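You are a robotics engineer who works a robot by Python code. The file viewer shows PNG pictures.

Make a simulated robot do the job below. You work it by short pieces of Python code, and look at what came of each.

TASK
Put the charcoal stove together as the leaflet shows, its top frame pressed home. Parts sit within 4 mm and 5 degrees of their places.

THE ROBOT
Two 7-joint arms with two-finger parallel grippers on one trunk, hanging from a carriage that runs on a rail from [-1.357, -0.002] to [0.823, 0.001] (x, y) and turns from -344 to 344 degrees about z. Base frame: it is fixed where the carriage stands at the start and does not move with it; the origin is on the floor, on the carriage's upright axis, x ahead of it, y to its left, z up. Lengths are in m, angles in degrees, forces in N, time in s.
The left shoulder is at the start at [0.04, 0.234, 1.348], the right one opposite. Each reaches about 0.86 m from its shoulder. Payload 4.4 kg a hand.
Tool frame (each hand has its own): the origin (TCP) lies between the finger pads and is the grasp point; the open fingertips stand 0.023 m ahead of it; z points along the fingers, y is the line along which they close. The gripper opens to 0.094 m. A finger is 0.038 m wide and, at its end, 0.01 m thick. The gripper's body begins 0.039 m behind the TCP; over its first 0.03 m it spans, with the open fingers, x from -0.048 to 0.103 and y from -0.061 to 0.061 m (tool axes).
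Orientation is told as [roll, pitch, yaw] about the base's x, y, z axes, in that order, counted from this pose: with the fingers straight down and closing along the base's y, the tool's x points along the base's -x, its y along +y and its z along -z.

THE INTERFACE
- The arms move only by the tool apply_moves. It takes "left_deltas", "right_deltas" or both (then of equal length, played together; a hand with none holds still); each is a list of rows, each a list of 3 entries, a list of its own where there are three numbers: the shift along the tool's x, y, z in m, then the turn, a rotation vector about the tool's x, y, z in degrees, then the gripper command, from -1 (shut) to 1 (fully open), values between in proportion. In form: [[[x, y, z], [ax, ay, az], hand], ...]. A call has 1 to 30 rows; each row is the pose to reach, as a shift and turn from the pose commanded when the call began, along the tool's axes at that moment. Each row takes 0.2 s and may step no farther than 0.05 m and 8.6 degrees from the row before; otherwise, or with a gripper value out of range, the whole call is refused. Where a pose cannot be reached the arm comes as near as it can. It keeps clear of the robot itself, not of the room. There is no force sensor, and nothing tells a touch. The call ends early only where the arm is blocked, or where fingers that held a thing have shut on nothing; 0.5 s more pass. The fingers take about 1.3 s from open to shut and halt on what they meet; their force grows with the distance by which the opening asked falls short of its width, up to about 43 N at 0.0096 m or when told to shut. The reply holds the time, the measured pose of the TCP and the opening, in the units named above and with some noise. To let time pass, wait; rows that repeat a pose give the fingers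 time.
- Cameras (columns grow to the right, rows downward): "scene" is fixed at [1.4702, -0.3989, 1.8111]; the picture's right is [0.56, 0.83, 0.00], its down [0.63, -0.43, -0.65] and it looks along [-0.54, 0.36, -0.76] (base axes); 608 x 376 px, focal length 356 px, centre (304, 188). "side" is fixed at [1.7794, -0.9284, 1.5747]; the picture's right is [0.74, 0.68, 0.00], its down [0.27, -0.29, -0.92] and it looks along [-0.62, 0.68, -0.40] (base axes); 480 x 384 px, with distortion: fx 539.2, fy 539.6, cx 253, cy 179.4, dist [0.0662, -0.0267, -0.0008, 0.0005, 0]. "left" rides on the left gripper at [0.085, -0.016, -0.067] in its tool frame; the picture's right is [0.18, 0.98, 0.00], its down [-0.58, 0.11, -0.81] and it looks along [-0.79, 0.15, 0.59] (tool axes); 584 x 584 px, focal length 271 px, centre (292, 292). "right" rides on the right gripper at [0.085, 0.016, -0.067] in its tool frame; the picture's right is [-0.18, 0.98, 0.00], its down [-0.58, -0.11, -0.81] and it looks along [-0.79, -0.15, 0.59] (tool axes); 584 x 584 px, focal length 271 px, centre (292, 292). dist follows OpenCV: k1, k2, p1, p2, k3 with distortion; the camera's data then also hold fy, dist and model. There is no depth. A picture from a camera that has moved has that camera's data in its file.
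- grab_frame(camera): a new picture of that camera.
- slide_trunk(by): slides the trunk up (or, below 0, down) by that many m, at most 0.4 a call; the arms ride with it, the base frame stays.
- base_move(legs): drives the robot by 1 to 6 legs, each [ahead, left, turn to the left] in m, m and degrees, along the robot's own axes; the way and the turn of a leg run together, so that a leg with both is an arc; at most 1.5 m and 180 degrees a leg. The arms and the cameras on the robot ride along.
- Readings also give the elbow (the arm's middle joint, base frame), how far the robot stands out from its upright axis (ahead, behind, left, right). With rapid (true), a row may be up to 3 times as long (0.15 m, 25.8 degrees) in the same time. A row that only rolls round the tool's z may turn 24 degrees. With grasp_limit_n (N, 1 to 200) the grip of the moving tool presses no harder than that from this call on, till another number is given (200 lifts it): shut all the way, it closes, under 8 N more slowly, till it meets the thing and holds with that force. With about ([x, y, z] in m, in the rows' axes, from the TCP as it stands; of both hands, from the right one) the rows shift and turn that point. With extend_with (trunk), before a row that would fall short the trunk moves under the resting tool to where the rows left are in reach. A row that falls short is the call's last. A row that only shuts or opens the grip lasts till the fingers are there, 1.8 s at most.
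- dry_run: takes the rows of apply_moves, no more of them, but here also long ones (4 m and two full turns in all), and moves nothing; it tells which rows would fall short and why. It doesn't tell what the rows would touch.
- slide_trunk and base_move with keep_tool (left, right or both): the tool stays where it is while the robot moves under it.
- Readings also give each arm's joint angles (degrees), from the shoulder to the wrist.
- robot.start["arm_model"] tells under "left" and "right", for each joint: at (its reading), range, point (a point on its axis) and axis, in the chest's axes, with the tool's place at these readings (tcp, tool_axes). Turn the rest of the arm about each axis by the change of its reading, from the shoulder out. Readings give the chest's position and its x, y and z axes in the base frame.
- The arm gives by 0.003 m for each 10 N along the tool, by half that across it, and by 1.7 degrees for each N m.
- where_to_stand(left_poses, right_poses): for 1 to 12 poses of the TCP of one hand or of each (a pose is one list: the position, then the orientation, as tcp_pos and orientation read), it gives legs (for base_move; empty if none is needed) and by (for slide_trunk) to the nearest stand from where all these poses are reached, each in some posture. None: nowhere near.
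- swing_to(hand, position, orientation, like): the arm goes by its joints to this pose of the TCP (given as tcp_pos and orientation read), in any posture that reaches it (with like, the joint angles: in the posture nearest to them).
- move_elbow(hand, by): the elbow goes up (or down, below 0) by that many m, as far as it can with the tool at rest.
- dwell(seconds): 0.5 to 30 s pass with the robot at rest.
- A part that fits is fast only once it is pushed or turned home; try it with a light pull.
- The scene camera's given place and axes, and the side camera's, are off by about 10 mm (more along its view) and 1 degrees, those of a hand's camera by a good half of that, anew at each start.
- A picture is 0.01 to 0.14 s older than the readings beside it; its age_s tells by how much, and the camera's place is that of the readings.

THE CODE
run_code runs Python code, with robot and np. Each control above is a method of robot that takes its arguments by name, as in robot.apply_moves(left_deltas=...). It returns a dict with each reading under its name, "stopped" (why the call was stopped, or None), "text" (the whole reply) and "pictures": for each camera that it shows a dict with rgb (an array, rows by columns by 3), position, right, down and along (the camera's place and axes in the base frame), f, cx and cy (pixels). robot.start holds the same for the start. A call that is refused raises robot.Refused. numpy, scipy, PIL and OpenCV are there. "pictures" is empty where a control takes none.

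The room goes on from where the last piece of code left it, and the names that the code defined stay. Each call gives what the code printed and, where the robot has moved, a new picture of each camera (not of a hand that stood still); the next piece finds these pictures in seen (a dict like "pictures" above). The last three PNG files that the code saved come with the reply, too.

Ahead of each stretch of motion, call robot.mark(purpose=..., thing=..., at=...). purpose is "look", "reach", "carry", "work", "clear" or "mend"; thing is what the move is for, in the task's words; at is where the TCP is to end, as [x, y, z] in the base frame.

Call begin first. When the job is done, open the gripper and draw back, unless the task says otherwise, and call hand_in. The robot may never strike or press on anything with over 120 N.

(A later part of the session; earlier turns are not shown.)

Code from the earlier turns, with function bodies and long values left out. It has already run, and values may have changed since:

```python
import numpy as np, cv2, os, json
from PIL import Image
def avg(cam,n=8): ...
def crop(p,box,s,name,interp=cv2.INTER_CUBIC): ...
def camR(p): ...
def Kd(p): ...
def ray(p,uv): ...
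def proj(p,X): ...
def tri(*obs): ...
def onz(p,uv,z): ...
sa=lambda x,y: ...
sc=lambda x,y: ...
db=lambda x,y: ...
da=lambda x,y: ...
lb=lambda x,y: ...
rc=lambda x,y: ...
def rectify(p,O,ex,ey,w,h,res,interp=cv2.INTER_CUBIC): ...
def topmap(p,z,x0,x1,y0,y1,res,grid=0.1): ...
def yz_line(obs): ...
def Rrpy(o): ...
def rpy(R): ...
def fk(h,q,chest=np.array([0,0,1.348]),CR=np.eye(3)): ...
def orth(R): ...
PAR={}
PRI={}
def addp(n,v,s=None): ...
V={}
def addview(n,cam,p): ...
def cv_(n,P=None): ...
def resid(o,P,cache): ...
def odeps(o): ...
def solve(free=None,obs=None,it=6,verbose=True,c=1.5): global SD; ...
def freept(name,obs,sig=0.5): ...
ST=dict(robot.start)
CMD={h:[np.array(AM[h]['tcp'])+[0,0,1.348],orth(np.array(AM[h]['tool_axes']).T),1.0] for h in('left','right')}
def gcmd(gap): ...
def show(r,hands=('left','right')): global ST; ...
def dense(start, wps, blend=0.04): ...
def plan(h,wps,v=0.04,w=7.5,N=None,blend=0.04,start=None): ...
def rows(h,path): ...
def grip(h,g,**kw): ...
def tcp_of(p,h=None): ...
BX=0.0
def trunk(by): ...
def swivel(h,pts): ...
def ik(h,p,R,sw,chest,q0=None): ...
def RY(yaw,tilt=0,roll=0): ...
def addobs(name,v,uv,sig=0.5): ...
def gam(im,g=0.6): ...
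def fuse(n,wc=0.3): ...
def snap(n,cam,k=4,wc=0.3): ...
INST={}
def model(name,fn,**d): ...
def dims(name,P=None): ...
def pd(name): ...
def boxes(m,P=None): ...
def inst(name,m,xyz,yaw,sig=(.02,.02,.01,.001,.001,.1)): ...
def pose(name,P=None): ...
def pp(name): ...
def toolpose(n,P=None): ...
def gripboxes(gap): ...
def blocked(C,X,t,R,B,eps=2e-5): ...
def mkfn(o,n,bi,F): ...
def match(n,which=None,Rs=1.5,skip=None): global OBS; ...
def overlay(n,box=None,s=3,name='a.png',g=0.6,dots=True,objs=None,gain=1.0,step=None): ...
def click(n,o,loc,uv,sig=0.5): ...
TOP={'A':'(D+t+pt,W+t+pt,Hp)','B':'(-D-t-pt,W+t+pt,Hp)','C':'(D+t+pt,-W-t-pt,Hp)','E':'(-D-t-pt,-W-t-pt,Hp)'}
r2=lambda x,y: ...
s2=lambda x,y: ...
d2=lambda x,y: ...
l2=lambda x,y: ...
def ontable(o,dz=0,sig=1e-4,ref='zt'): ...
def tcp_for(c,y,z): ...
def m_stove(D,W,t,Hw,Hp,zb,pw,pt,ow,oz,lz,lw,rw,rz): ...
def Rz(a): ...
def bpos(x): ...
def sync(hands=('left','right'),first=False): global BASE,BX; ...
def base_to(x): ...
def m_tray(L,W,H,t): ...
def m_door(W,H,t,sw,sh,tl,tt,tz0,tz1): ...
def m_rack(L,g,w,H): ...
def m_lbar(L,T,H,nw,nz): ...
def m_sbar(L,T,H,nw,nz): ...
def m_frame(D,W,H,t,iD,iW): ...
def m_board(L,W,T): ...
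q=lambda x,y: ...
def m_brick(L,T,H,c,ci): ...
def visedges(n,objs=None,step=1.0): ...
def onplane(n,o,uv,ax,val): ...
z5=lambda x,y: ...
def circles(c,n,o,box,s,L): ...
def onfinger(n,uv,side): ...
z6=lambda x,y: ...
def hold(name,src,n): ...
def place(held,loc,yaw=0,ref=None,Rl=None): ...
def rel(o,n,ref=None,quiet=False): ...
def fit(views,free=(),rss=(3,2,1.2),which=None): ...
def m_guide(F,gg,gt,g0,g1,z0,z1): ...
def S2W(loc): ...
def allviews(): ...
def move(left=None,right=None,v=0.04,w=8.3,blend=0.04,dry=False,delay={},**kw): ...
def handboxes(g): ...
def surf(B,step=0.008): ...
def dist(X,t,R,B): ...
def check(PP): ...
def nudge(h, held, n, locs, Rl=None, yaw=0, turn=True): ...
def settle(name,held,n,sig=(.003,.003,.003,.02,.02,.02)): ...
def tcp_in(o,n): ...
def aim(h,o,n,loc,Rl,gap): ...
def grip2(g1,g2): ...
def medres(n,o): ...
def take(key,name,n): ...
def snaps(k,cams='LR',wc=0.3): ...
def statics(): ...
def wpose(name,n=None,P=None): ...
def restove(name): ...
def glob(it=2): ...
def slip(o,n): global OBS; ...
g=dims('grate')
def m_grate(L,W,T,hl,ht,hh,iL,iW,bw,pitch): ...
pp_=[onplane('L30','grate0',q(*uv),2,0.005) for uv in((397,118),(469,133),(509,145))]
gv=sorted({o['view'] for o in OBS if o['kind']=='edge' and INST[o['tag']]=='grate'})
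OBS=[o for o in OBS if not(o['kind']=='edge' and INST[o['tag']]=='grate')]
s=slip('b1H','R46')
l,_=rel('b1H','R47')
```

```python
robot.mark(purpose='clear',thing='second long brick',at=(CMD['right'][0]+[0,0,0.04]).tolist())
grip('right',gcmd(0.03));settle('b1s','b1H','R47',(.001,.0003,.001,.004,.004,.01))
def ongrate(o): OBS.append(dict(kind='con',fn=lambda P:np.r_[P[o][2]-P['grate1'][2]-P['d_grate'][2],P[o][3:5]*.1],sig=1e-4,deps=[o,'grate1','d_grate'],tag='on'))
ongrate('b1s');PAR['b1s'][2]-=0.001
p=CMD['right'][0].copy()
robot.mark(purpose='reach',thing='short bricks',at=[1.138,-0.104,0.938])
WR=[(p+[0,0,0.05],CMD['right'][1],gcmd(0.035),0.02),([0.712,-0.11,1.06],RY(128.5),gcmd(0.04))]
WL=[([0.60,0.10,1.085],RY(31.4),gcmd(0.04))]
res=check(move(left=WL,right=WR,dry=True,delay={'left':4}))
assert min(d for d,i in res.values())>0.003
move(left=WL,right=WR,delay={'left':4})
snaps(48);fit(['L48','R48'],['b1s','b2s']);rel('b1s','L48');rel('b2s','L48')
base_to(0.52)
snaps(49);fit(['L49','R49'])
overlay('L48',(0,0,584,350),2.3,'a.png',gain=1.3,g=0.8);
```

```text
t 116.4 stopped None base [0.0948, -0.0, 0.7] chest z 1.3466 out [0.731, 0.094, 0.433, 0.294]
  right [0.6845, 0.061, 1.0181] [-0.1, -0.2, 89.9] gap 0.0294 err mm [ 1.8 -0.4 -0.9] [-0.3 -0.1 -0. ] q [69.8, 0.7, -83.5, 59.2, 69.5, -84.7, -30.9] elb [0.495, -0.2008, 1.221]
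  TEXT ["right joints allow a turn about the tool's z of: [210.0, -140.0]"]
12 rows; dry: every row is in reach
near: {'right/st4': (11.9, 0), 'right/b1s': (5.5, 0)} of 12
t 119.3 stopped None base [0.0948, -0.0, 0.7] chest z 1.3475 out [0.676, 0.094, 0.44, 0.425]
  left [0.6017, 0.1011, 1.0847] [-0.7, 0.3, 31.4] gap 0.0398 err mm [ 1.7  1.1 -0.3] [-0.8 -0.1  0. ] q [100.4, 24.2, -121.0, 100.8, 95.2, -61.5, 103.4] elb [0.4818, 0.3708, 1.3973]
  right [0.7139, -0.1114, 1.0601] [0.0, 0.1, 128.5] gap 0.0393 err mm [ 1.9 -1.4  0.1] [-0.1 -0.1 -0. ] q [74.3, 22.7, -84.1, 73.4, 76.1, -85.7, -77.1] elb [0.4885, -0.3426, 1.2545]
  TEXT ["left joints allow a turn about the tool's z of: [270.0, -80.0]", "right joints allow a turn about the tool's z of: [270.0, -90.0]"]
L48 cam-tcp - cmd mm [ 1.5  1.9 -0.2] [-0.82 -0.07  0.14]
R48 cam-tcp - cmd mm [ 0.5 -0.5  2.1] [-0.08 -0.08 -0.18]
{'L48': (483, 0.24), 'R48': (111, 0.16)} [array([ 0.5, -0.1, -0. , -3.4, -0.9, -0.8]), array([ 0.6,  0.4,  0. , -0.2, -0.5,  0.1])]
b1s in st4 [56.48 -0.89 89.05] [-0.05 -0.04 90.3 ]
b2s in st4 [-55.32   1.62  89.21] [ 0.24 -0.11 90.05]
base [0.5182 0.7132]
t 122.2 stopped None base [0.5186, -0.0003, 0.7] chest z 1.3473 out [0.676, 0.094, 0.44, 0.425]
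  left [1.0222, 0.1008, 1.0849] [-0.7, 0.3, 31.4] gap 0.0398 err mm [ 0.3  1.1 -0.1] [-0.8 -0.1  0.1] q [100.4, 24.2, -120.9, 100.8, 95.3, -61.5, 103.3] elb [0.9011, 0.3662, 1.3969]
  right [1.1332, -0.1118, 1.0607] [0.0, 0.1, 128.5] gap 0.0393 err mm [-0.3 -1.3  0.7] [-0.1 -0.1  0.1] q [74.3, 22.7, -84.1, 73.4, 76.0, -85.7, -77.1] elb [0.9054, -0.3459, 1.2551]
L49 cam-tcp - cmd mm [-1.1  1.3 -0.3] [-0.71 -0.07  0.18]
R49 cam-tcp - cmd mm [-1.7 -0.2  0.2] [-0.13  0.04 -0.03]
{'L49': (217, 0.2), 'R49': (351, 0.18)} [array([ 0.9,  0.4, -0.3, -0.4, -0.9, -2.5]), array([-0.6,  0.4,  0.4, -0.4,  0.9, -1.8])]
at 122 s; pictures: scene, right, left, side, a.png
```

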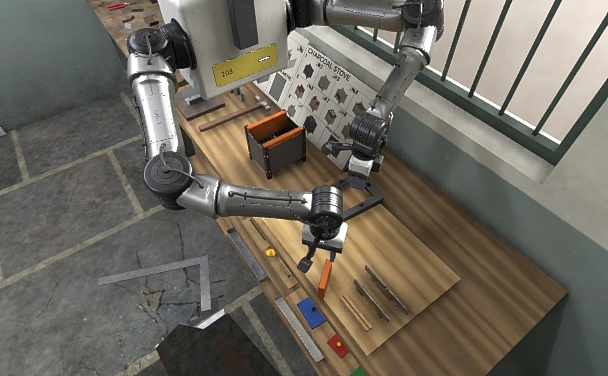

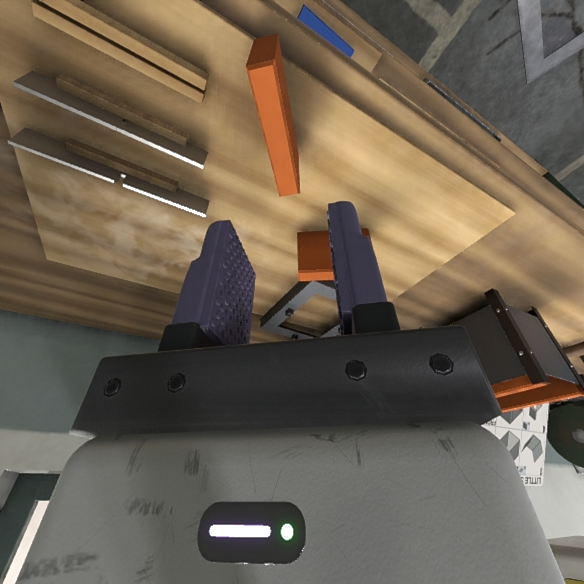

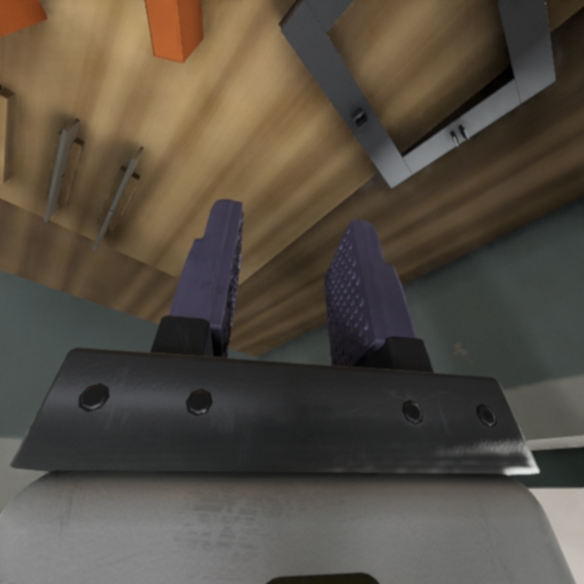

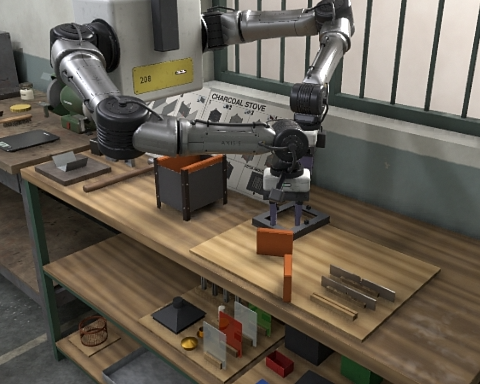

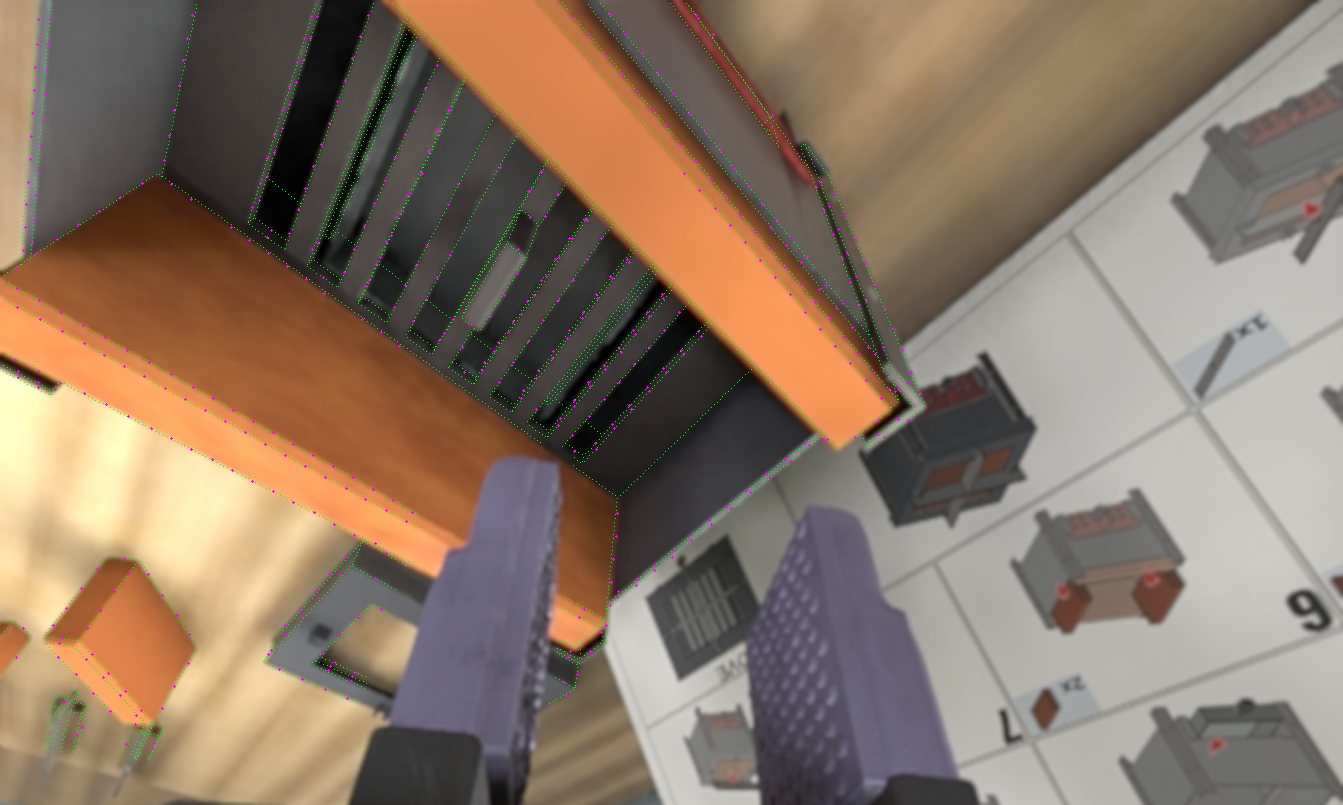

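```python
a=aim('left','b3','L49',(0,0,79.5),RY(0),0.033);b=aim('right','b4','R49',(0,0,80),RY(180),0.033)
WL=[(a[0]+[0,0,0.06],a[1],gcmd(0.04),0.035),a];WR=[(b[0]+[0,0,0.06],b[1],gcmd(0.04),0.035),b]
res=check(move(left=WL,right=WR,dry=True,v=0.03))
assert min(d for d,i in res.values())>0.003
move(left=WL,right=WR,v=0.03)
snaps(50);fit(['L50','R50'],rss=(6,3,2,1.2));tcp_in('b3','L50');tcp_in('b4','R50');print(medres('L50','b3'),medres('R50','b4'))
a=overlay('L50',(100,0,484,350),2,None,gain=1.5);b=overlay('R50',(100,0,484,350),2,None,g=0.8);Image.fromarray(np.hstack([a,b])).save('a.png')
```

```text
9 rows; dry: every row is in reach
near: {'left/right': (25.6, 8), 'right/b4': (6.6, 8), 'right/left': (25.9, 7), 'left/b3': (7.4, 8)} of 9
t 125.1 stopped None base [0.5189, -0.0003, 0.7] chest z 1.3472 out [0.68, 0.094, 0.32, 0.383]
  left [1.014, -0.0055, 0.9396] [0.2, 0.3, 31.4] gap 0.0333 err mm [-0.1 -1.9  1.3] [-0.9  0.1  0. ] q [83.9, 5.2, -124.1, 81.2, 89.0, -55.0, 108.8] elb [0.9238, 0.2498, 1.288]
  right [1.1373, -0.1052, 0.9382] [0.2, -0.1, 128.4] gap 0.0344 err mm [-0.9 -1.5 -0.5] [-0.1  0.2 -0.1] q [65.2, 16.3, -86.1, 58.9, 70.9, -75.4, -83.4] elb [0.8992, -0.3027, 1.193]
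  TEXT ["left joints allow a turn about the tool's z of: [280.0, -60.0]", "right joints allow a turn about the tool's z of: [300.0, -90.0]"]
L50 cam-tcp - cmd mm [-1.9 -0.3  1.7] [-0.74 -0.12  0.09]
R50 cam-tcp - cmd mm [-0.9 -0.9  0.9] [-0.28  0.1  -0.19]
{'L50': (238, 0.23), 'R50': (287, 0.18)} [array([ 0.8,  0.8, -0.2,  0.6, -1.1, -2.2]), array([-0.4,  1.2,  0.5, -1. ,  1.1, -2. ])]
tcp in b3 [-1.17 -1.13 80.95] [-0.03  0.15 -0.11]
tcp in b4 [-0.68 -0.4  80.45] [  0.18  -0.05 179.86]
0.23004681651202738 0.11495753353250607
at 125 s; pictures: scene, right, left, side, a.png
```

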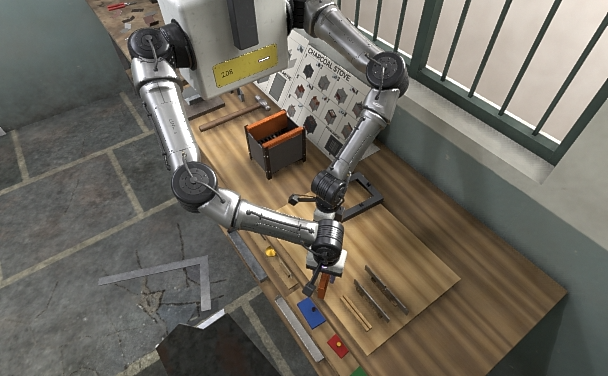

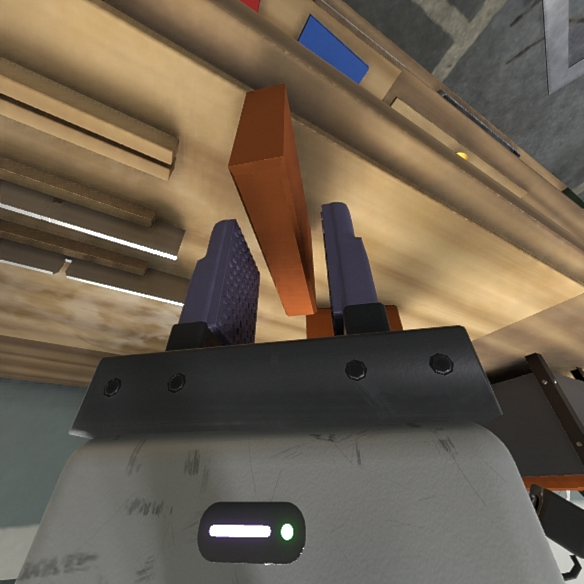

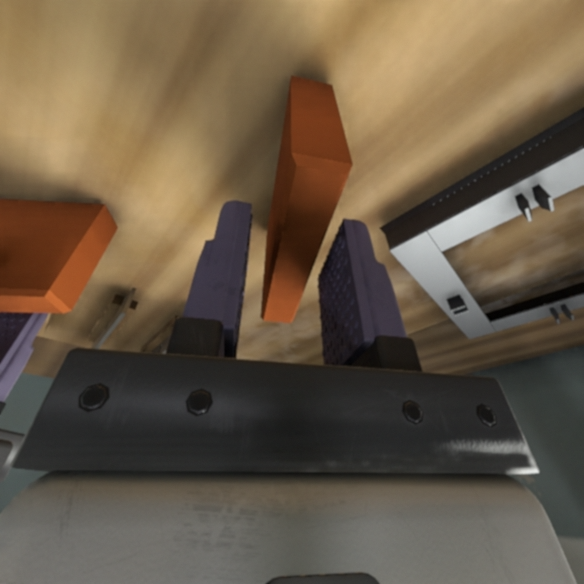

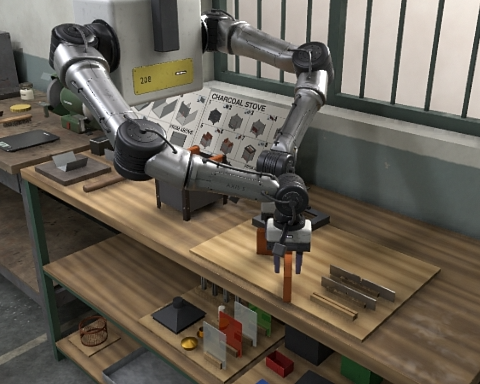

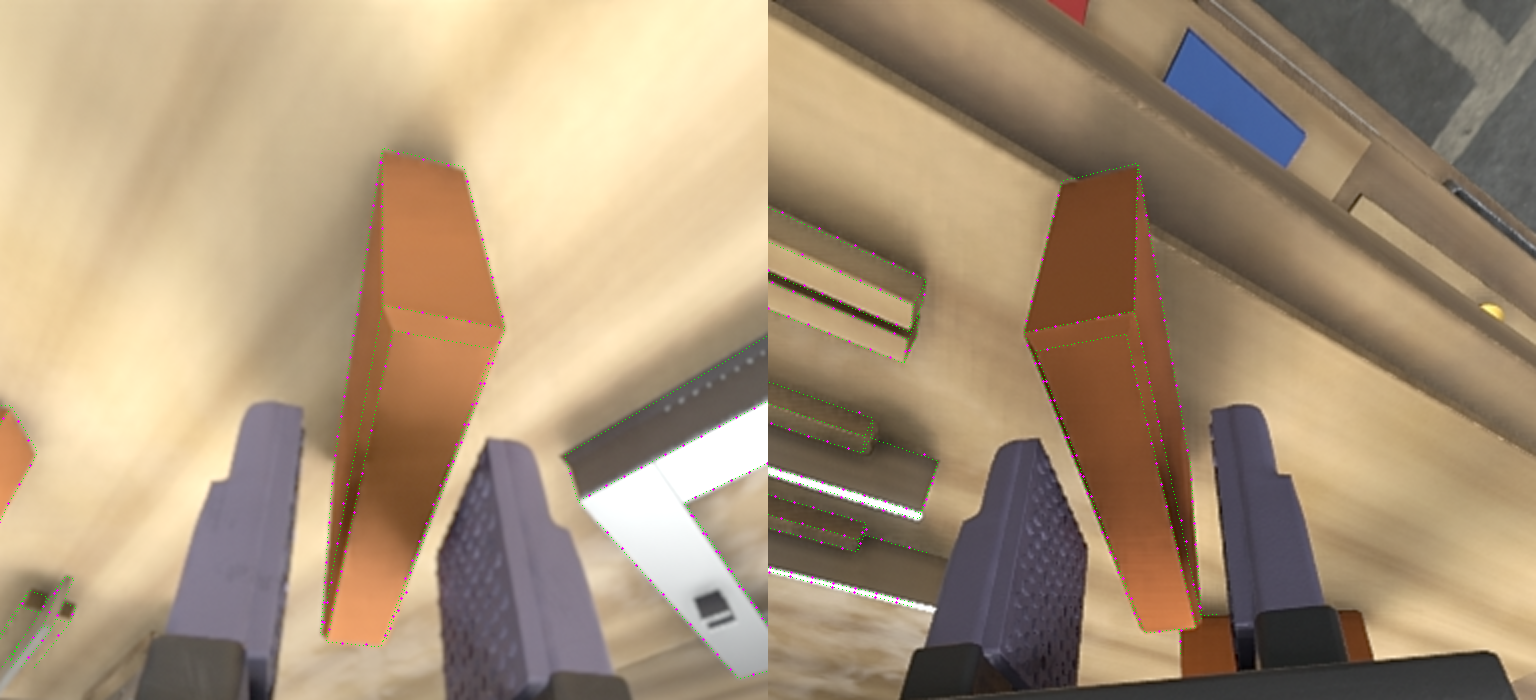

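```python
grip2(-1,-1);take('b3','b3H','L50');take('b4','b4H','R50')
for o in('b3H','b4H'): PRI[o][1][:]=(.001,.0008,.0006,.006,.004,.006);PRI[o][0][1]=0
robot.mark(purpose='carry',thing='short brick',at=[0.628,0.129,1.019])
pl=CMD['left'][0].copy();pr=CMD['right'][0].copy()
WL=[(pl+[0,0.005,0.05],CMD['left'][1],-1,0.035),([BX+0.558,0.128,1.115],RY(0,0,0.5),-1)]
WR=[(pr+[0,0,0.05],RY(135),-1,0.035),([BX+0.57,-0.11,1.115],RY(180),-1)]
res=check(move(left=WL,right=WR,dry=True))
assert min(d for d,i in res.values())>0.002
move(left=WL,right=WR)
snaps(51);fit(['L51','R51'],['b3H','b4H'],rss=(5,3,1.2));pp('b3H');pp('b4H')
assert medres('L51','b3H')<0.5 and medres('R51','b4H')<0.5
base_to(0.07)
snaps(52);fit(['L52','R52'],['b3H','b4H','b1s','b2s']);rel('b3H','L52');rel('b1s','L52');rel('b2s','L52')
overlay('L52',(0,0,584,350),2.3,'a.png',gain=1.3,g=0.8);overlay('R52',(0,0,584,350),2.3,'b.png',gain=1.1,g=0.8);
```

```text
t 126.1 stopped None base [0.5189, -0.0003, 0.7] chest z 1.3472 out [0.68, 0.094, 0.32, 0.383]
  left [1.0139, -0.0054, 0.9396] [0.2, 0.3, 31.4] gap 0.0175 err mm [-0.2 -1.8  1.3] [-0.9  0.1  0. ] q [83.9, 5.2, -124.1, 81.2, 89.0, -55.0, 108.8] elb [0.9238, 0.2498, 1.288]
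  right [1.1372, -0.1043, 0.9395] [0.2, -0.1, 128.4] gap 0.0172 err mm [-1.  -0.6  0.8] [-0.1  0.2 -0.1] q [65.1, 16.2, -86.1, 58.8, 70.9, -75.3, -83.5] elb [0.8947, -0.3025, 1.1907]
  TEXT ["left joints allow a turn about the tool's z of: [280.0, -60.0]", "right joints allow a turn about the tool's z of: [300.0, -90.0]"]
9 rows; dry: every row is in reach
near: {'left/right': (18.0, 2), 'b3H/bench': (8.3, 0), 'right/left': (18.3, 2), 'b4H/bench': (10.7, 0)} of 9
t 128.3 stopped None base [0.5189, -0.0003, 0.7] chest z 1.3482 out [0.683, 0.094, 0.454, 0.457]
  left [1.0742, 0.1293, 1.1161] [-0.5, 0.0, 0.2] gap 0.0175 err mm [-2.   1.3  1.1] [-1.  -0.   0.2] q [100.5, 26.0, -117.3, 91.2, 100.1, -67.2, 60.3] elb [0.8967, 0.3792, 1.3978]
  right [1.0867, -0.1119, 1.1169] [0.2, 0.1, -180.0] gap 0.0172 err mm [-1.5 -1.9  1.9] [-0.2 -0.1 -0. ] q [79.1, 28.4, -85.0, 88.9, 80.2, -89.5, -119.2] elb [0.8973, -0.3783, 1.286]
  TEXT ["left joints allow a turn about the tool's z of: [230.0, -120.0]", "right joints allow a turn about the tool's z of: [300.0, -50.0]"]
L51 cam-tcp - cmd mm [-1.3  3.1 -1.2] [-0.92  0.14  0.08]
R51 cam-tcp - cmd mm [-2.   0.1  1.6] [-0.06 -0.22 -0.02]
{'L51': (177, 0.16), 'R51': (158, 0.13)} [array([ 0.8,  0.3, -0.3, -0.1,  1.9, -1.2]), array([-0.3,  0.3,  0.9, -0.5,  0.1, -0.5])]
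b3H [ 0.0018  0.0012 -0.0803] [ 1.41 -0.52  0.2 ] sd [0.05 0.06 0.13] [0.05 0.05 0.08]
b4H [ 0.     -0.001  -0.0796] [   0.87    0.37 -180.01] sd [0.06 0.06 0.12] [0.04 0.04 0.08]
base [0.0694 0.817 ]
t 131.3 stopped None base [0.0704, -0.002, 0.8] chest z 1.3483 out [0.683, 0.094, 0.454, 0.456]
  left [0.6258, 0.1299, 1.1153] [-0.4, 0.0, 0.3] gap 0.0175 err mm [-1.4  1.5  0.3] [-0.9 -0.   0.2] q [100.5, 26.0, -117.3, 91.2, 100.0, -67.1, 60.4] elb [0.4514, 0.3794, 1.3966]
  right [0.6387, -0.1114, 1.1148] [0.2, 0.1, -180.0] gap 0.0172 err mm [-0.9 -1.8 -0.2] [-0.2 -0.1 -0.1] q [79.0, 28.4, -85.1, 88.9, 80.1, -89.5, -119.0] elb [0.4539, -0.3803, 1.2846]
L52 cam-tcp - cmd mm [-2.1  1.7 -0.4] [-0.85  0.2   0.16]
R52 cam-tcp - cmd mm [-3.4 -0.1  1.5] [-0.11 -0.14 -0.17]
{'L52': (448, 0.29), 'R52': (444, 0.18)} [array([ 1.4, -0.3, -0.3, -0.3,  1.4, -0.1]), array([-1.4,  0.1,  1.1, -2.2,  0.3, -0.4])]
b3H in st4 [ -0.98  71.01 184.9 ] [ 1.01 -0.28  0.57]
b1s in st4 [56.03 -0.53 89.6 ] [-0.06  0.11 89.81]
b2s in st4 [-55.32   1.62  89.28] [ 0.28 -0.11 90.05]
at 131 s; pictures: scene, right, left, side, a.png, b.png
```

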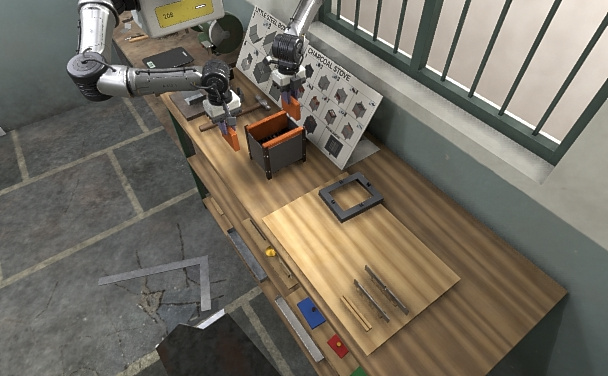

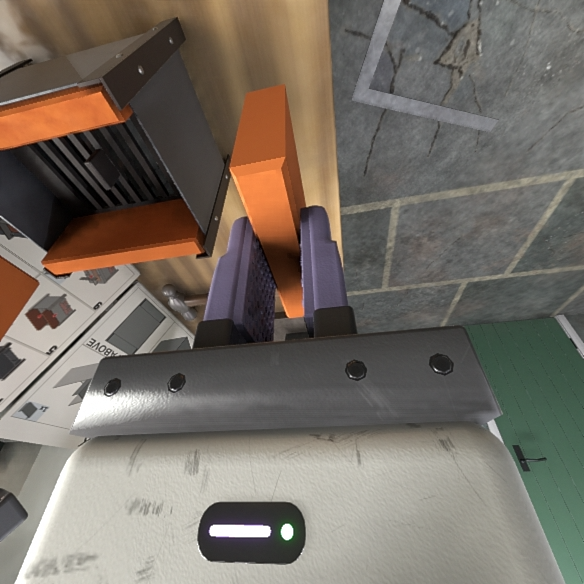

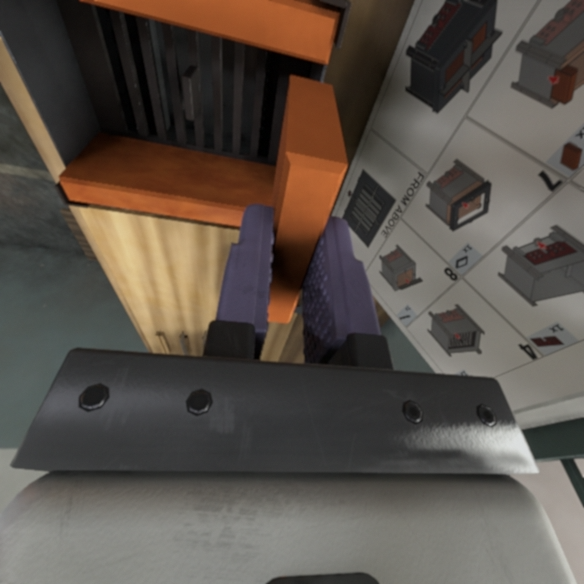

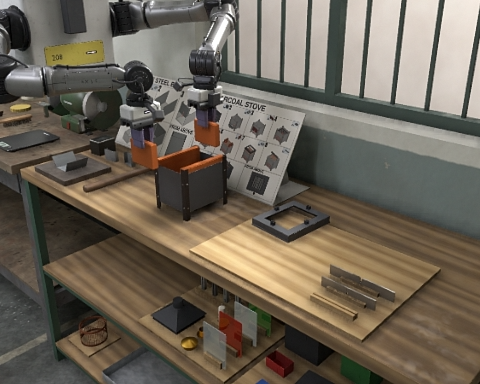

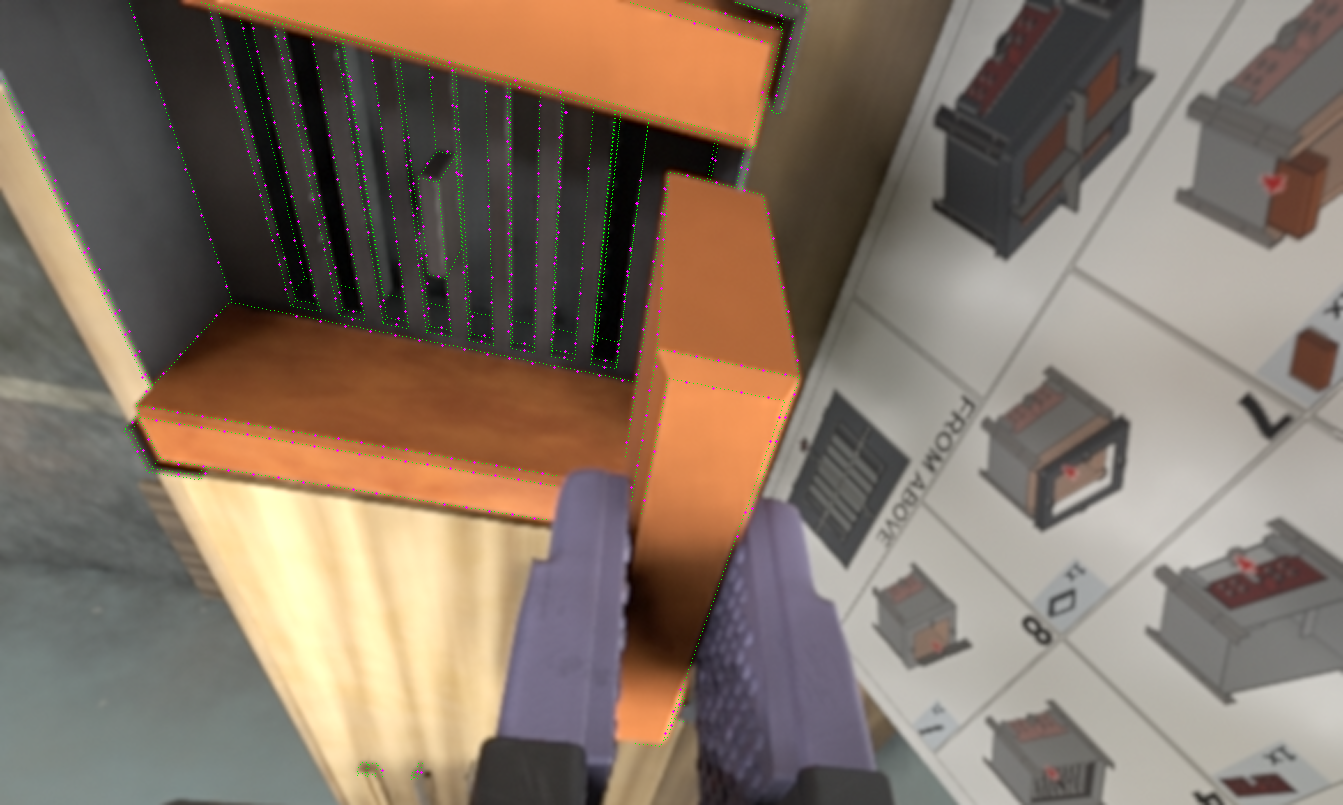

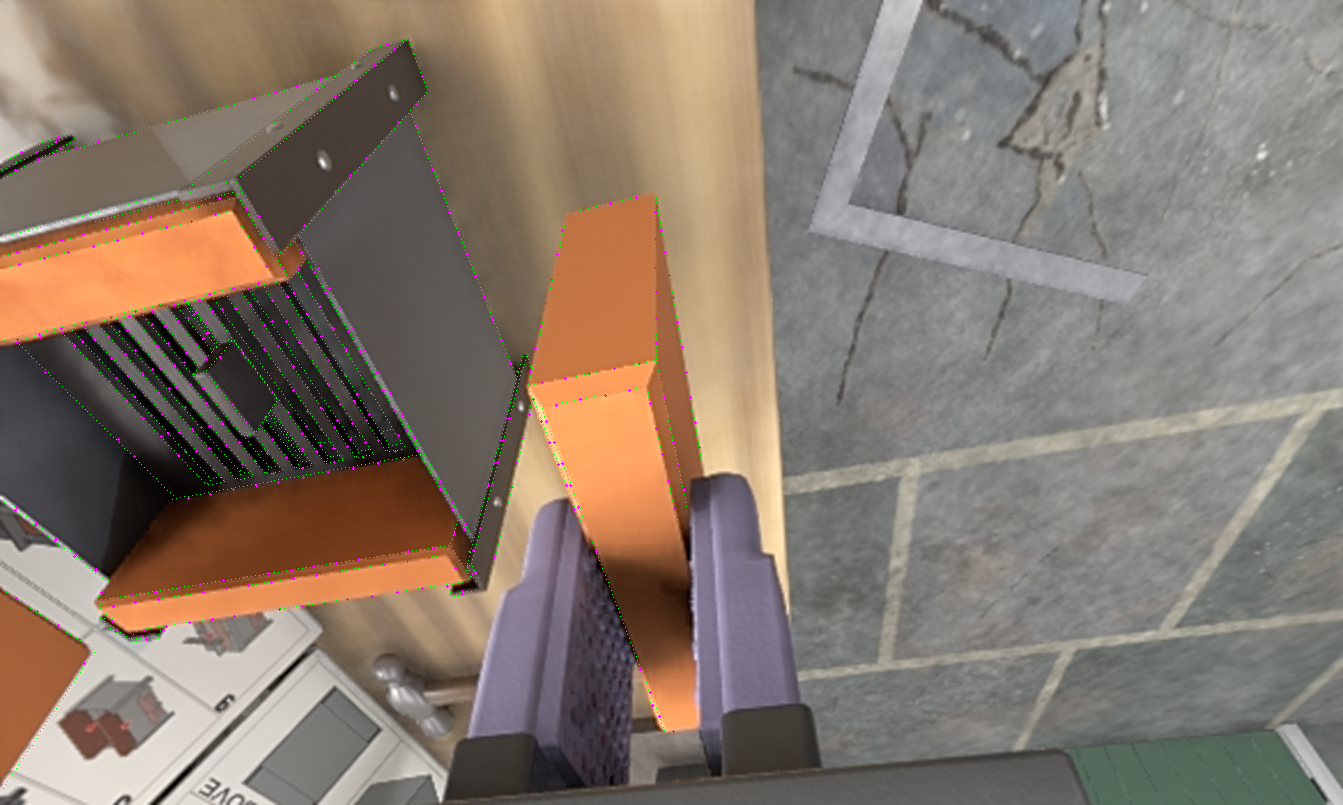

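```python
move(left=nudge('left','b3H','L52',[(0.3,68.3,162)]),v=0.012)
snaps(53,'L');fit(['L53'],['b3H']);l,_=rel('b3H','L53')
assert abs(l[0])<0.003 and abs(l[1]-.0683)<0.003
move(left=nudge('left','b3H','L53',[(0.3,68.3,158),(0.3,68.3,139)],turn=False),v=0.009)
snaps(54,'L',wc=0);fit(['L54'],which=statics());l,_=rel('b3H','L54');s=slip('b3H','L54')
assert l[2]<0.1412 and s[0]<1.2 and s[1]<0.8
move(left=nudge('left','b3H','L54',[(0.3,69.7,100),(0.3,70.1,89.0)]),v=0.013)
snaps(55,'LR',wc=0);fit(['L55','R55'],which=statics());l,_=rel('b3H','L55');s=slip('b3H','L55')
overlay('L55',(0,0,584,350),2.3,'a.png',gain=1.3,g=0.8);
```

```text
t 133.1 stopped None base [0.07, -0.002, 0.8] chest z 1.3483 out [0.683, 0.094, 0.452, 0.456]
  left [0.6286, 0.129, 1.0932] [-1.3, 0.2, -0.2] gap 0.0175 err mm [-0.2  1.9  1.1] [-0.8 -0.1  0.3] q [97.9, 25.6, -117.3, 89.6, 98.8, -65.3, 59.3] elb [0.4516, 0.3756, 1.381]
  TEXT ["left joints allow a turn about the tool's z of: [230.0, -120.0]"]
L53 cam-tcp - cmd mm [-1.   2.  -0.3] [-0.91 -0.18  0.34]
{'L53': (479, 0.24)} [array([ 1. , -0.5, -0.3, -0.9,  2.1,  0.5])]
b3H in st4 [  1.44  68.02 162.38] [-0.09 -0.26  0.07]
t 134.6 stopped None base [0.07, -0.002, 0.8] chest z 1.3483 out [0.683, 0.094, 0.45, 0.456]
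  left [0.6271, 0.1301, 1.0698] [-1.3, 0.2, -0.1] gap 0.0175 err mm [-0.6  2.8  1.1] [-0.8 -0.1  0.4] q [95.5, 25.2, -117.8, 88.9, 96.9, -63.7, 59.8] elb [0.45, 0.3722, 1.366]
  TEXT ["left joints allow a turn about the tool's z of: [230.0, -120.0]"]
L54 cam-tcp - cmd mm [-2.4  2.  -0.2] [-0.8  -0.16  0.47]
{'L54': (342, 0.25)} [array([ 0.9, -0.5, -0.1, -0.6, -0.3,  2.1])]
b3H in st4 [ -0.17  68.46 139.01] [-0.04 -0.23  0.01]
slip [-0.92 -0.12  0.32] [-0.07  0.47  0.02] 61 0.08
t 136.4 stopped None base [0.07, -0.002, 0.8] chest z 1.3481 out [0.684, 0.094, 0.441, 0.456]
  left [0.6293, 0.1289, 1.0206] [-1.4, 0.4, -0.1] gap 0.0175 err mm [0.9 0.  1.9] [-0.9 -0.1  0.4] q [91.0, 23.5, -119.4, 85.1, 95.0, -60.2, 59.0] elb [0.4584, 0.3638, 1.3365]
  TEXT ["left joints allow a turn about the tool's z of: [230.0, -120.0]"]
L55 cam-tcp - cmd mm [-0.1 -0.3  1.3] [-0.9  -0.13  0.49]
R55 cam-tcp - cmd mm [-3.3 -0.   1.6] [-0.11 -0.18 -0.17]
{'L55': (199, 0.4), 'R55': (361, 0.21)} [array([-0.1, -0.4,  1. ,  0.4,  0.3,  0.7]), array([-2.2,  0.1,  1.6, -1.1, -0.8, -0.4])]
b3H in st4 [ 2.85 66.83 89.65] [-0.18  0.06  0.11]
slip [-0.6  -0.36  0.24] [-0.27  0.29 -0.05] 44 0.14
at 136 s; pictures: scene, left, side, a.png
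```

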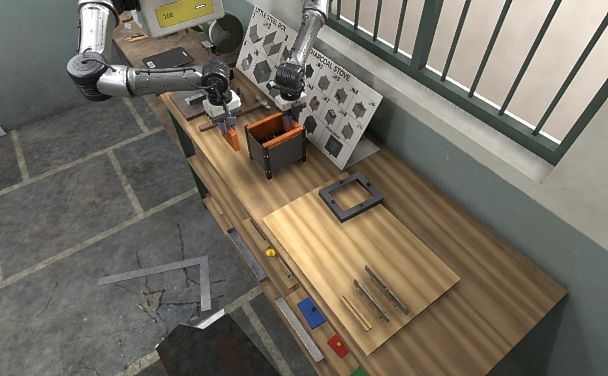

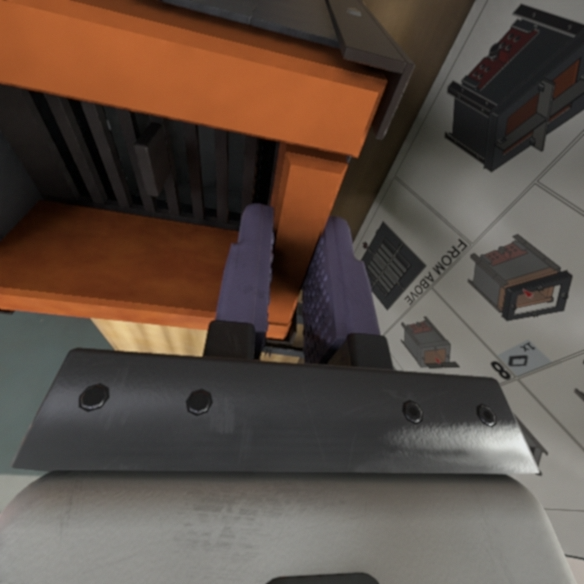

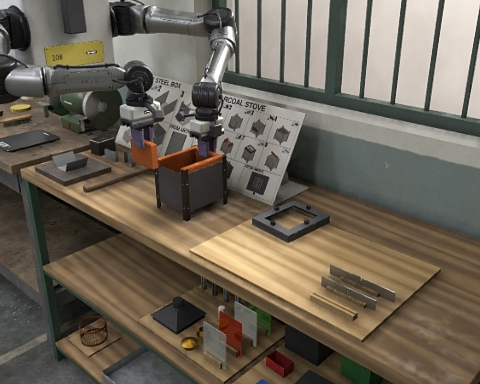

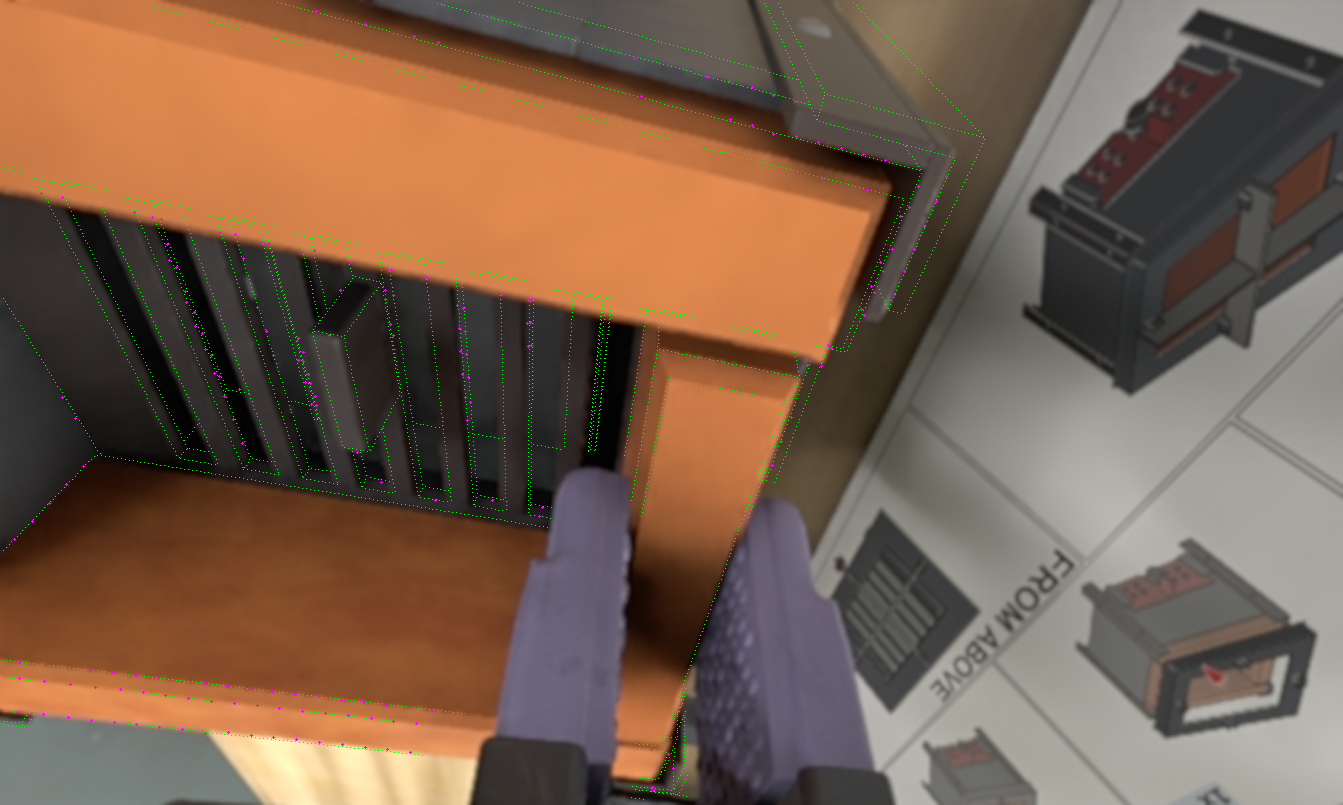

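```python
def clearview(n):
    global OBS
    OBS=[o for o in OBS if o.get('view')!=n]
clearview('L55');PAR['v_L55'][:]=PAR['v_L54']
click('L55','st4',TOP['B'],(953/2.3,147/2.3));click('L55','st4','(-D-t,W+t+pt-pw,Hp)',(792/2.3,134/2.3));click('L55','st4','(-D-t-pt+pw,W+t+pt,Hp)',(882/2.3,321/2.3))
solve(free=['v_L55'],c=50,verbose=False)
fit(['L55'],which=statics(),rss=(3,2,1.2));rel('b3H','L55')
overlay('L55',(0,0,584,350),2.3,'a.png',gain=1.3,g=0.8);
```

```text
{'L55': (345, 0.22)} [array([ 2. ,  0. , -0.5,  1.3, -0.6,  1.8])]
b3H in st4 [ 1.42 68.6  90.74] [-0.17  0.11  0.03]
at 136 s; pictures: a.png
```

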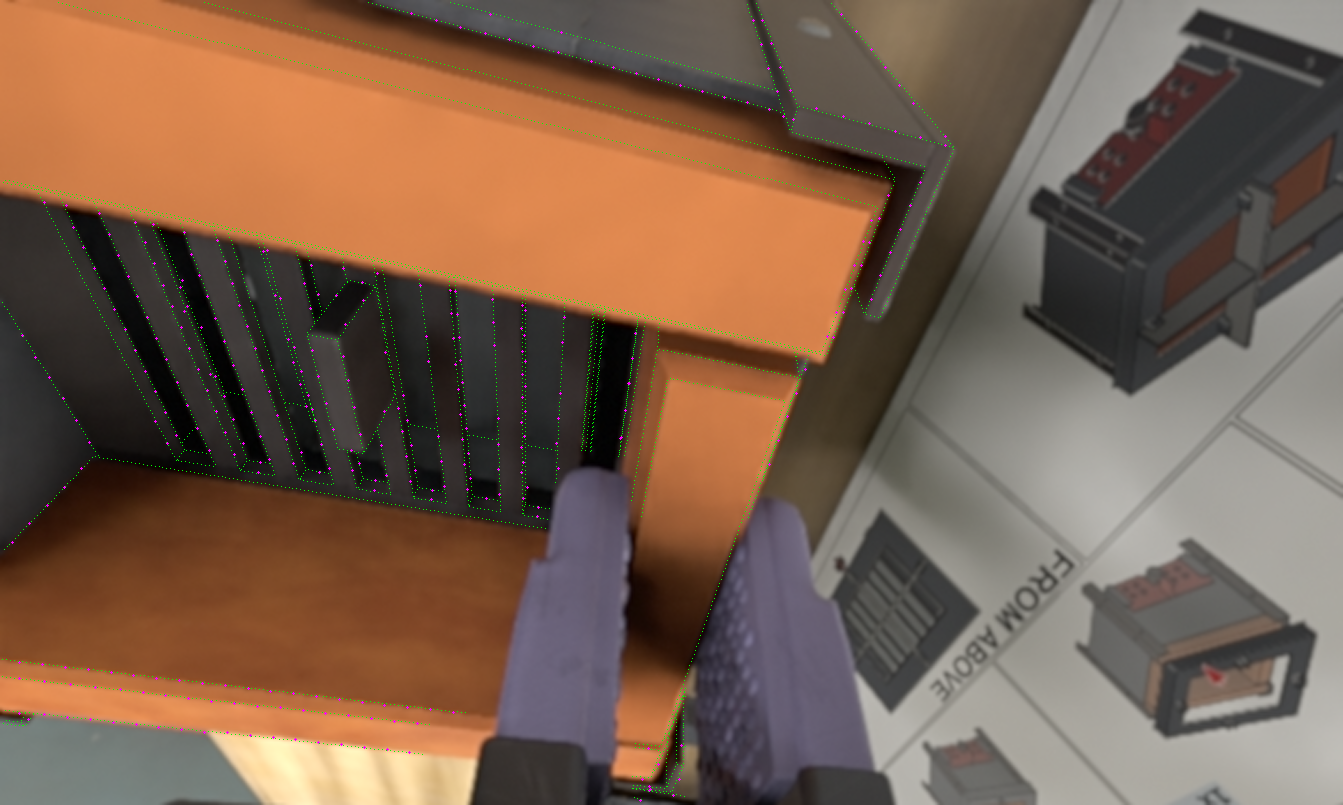

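```python
_snaps=snaps
def snaps(k,cams='LR',wc=0.3,init=True):
    out=_snaps(k,cams,wc)
    for n in out:
        if n[0] in'LR' and init:
            prev=[m for m in V if m[0]==n[0] and m!=n and abs(V[m]['st']['robot x, y, heading'][0]-ST['robot x, y, heading'][0])<0.003 and any(o.get('view')==m for o in OBS)]
            if prev: PAR['v_'+n][:]=PAR['v_'+prev[-1]]
    return out
move(left=nudge('left','b3H','L55',[(0.6,70.5,89.2)],turn=False),v=0.004)
snaps(56,'L',wc=0);fit(['L56'],which=statics(),rss=(5,3,2,1.2));l,_=rel('b3H','L56')
overlay('L56',(0,0,584,350),2,'a.png',gain=1.3,g=0.8)
assert abs(l[1]-.0704)<0.0011 and l[2]<0.0905
robot.mark(purpose='clear',thing='short brick',at=[0.63,0.21,1.08])
grip('left',gcmd(0.03));settle('b3s','b3H','L56',(.001,.001,.001,.004,.004,.01));ongrate('b3s')
p=CMD['left'][0].copy()
WL=[(p+[0,0,0.04],CMD['left'][1],gcmd(0.035),0.02),([0.645,0.20,1.07],RY(-4.5,0,0.8),gcmd(0.045))]
move(left=WL)
robot.mark(purpose='carry',thing='second short brick',at=[0.628,-0.011,1.019])
WR=nudge('right','b4H','R55',[(0.3,-72,180,15),(0.3,-68.3,163)])
res=check(move(right=WR,dry=True,v=0.03));assert min(d for d,i in res.values())>0.003
move(right=WR,v=0.03)
snaps(57);fit(['L57','R57'],['b4H','b3s']);rel('b4H','R57');rel('b3s','R57')
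overlay('R57',(0,0,584,350),2,'b.png',gain=1.1,g=0.8);
```

```text
t 137.2 stopped None base [0.07, -0.002, 0.8] chest z 1.348 out [0.684, 0.094, 0.443, 0.457]
  left [0.6293, 0.1299, 1.0215] [-1.6, 0.1, -0.3] gap 0.0175 err mm [ 1.7 -0.9  4.3] [-1.1 -0.4  0.2] q [91.0, 23.9, -119.4, 85.6, 94.6, -59.8, 58.9] elb [0.4597, 0.3662, 1.3394]
  TEXT ["left joints allow a turn about the tool's z of: [230.0, -120.0]"]
L56 cam-tcp - cmd mm [ 0.2 -0.8  3.1] [-1.26 -0.39  0.2 ]
{'L56': (325, 0.21)} [array([ 1.6, -0.5, -0.2,  1.5, -0.2,  1. ])]
b3H in st4 [ 1.45 68.87 90.68] [-0.48 -0.16 -0.18]
Traceback (most recent call last):
  File "code62", line 13, in <module>
    assert abs(l[1]-.0704)<0.0011 and l[2]<0.0905
           ^^^^^^^^^^^^^^^^^^^^^^^^^^^^^^^^^^^^^^
AssertionError
at 137 s; pictures: scene, side, a.png
```

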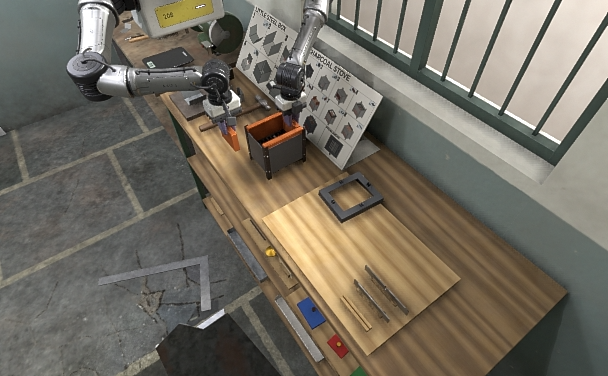

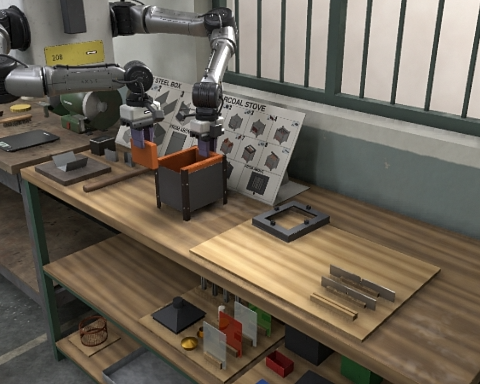

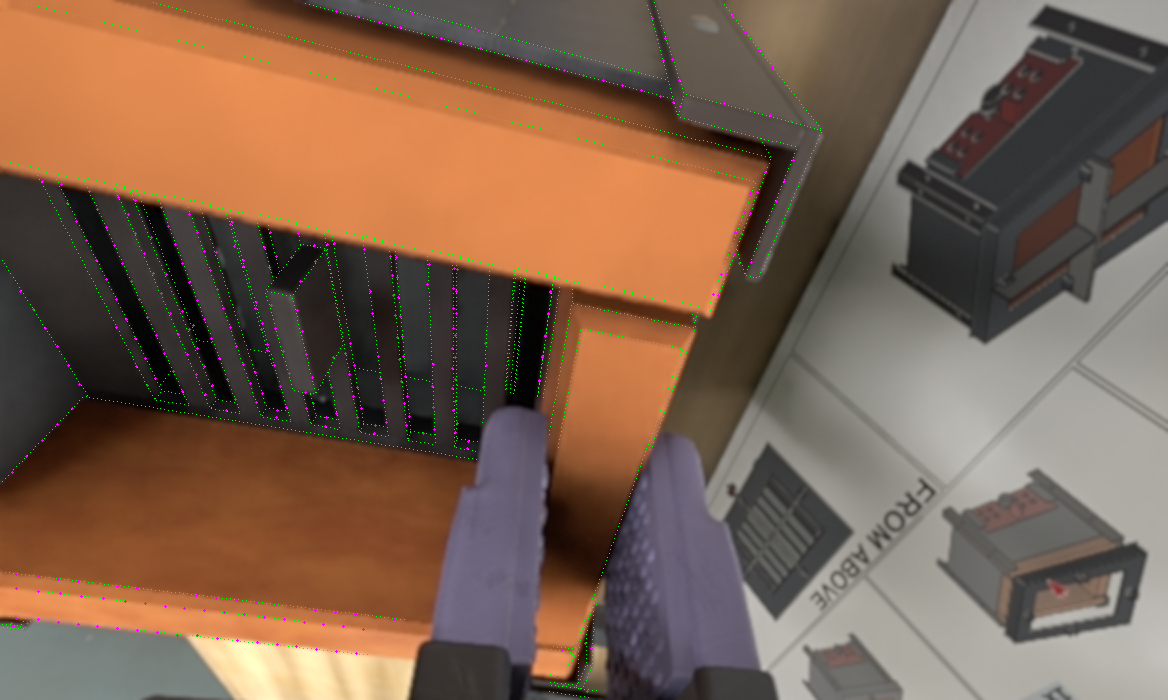

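```python
p=CMD['left'][0].copy()
move(left=[(p+[0,0.0003,0.0038],CMD['left'][1],-1)],v=0.005)
snaps(57,'L',wc=0);fit(['L57'],which=statics(),rss=(8,5,3,2,1.2));l,_=rel('b3H','L57');slip('b3H','L57')
overlay('L57',(0,0,584,350),2,'a.png',gain=1.3,g=0.8);
```

```text
t 138.0 stopped None base [0.07, -0.002, 0.8] chest z 1.3478 out [0.683, 0.094, 0.444, 0.457]
  left [0.6279, 0.1312, 1.021] [-1.5, 0.4, -0.2] gap 0.0175 err mm [0.3 0.1 0. ] [-1.  -0.1  0.3] q [91.0, 23.9, -119.3, 85.4, 95.0, -60.3, 58.6] elb [0.459, 0.3678, 1.34]
  TEXT ["left joints allow a turn about the tool's z of: [230.0, -120.0]"]
L57 cam-tcp - cmd mm [-0.4  1.5 -1. ] [-1.03 -0.03  0.27]
{'L57': (354, 0.29)} [array([ 1.6, -0.4, -0.2, -1.1,  0.2, -0.4])]
b3H in st4 [ 0.4  70.64 90.76] [-0.33  0.04 -0.04]
slip [-1.27 -0.12  0.32] [-0.08  0.68  0.03] 46 0.12
at 138 s; pictures: scene, side, a.png
```

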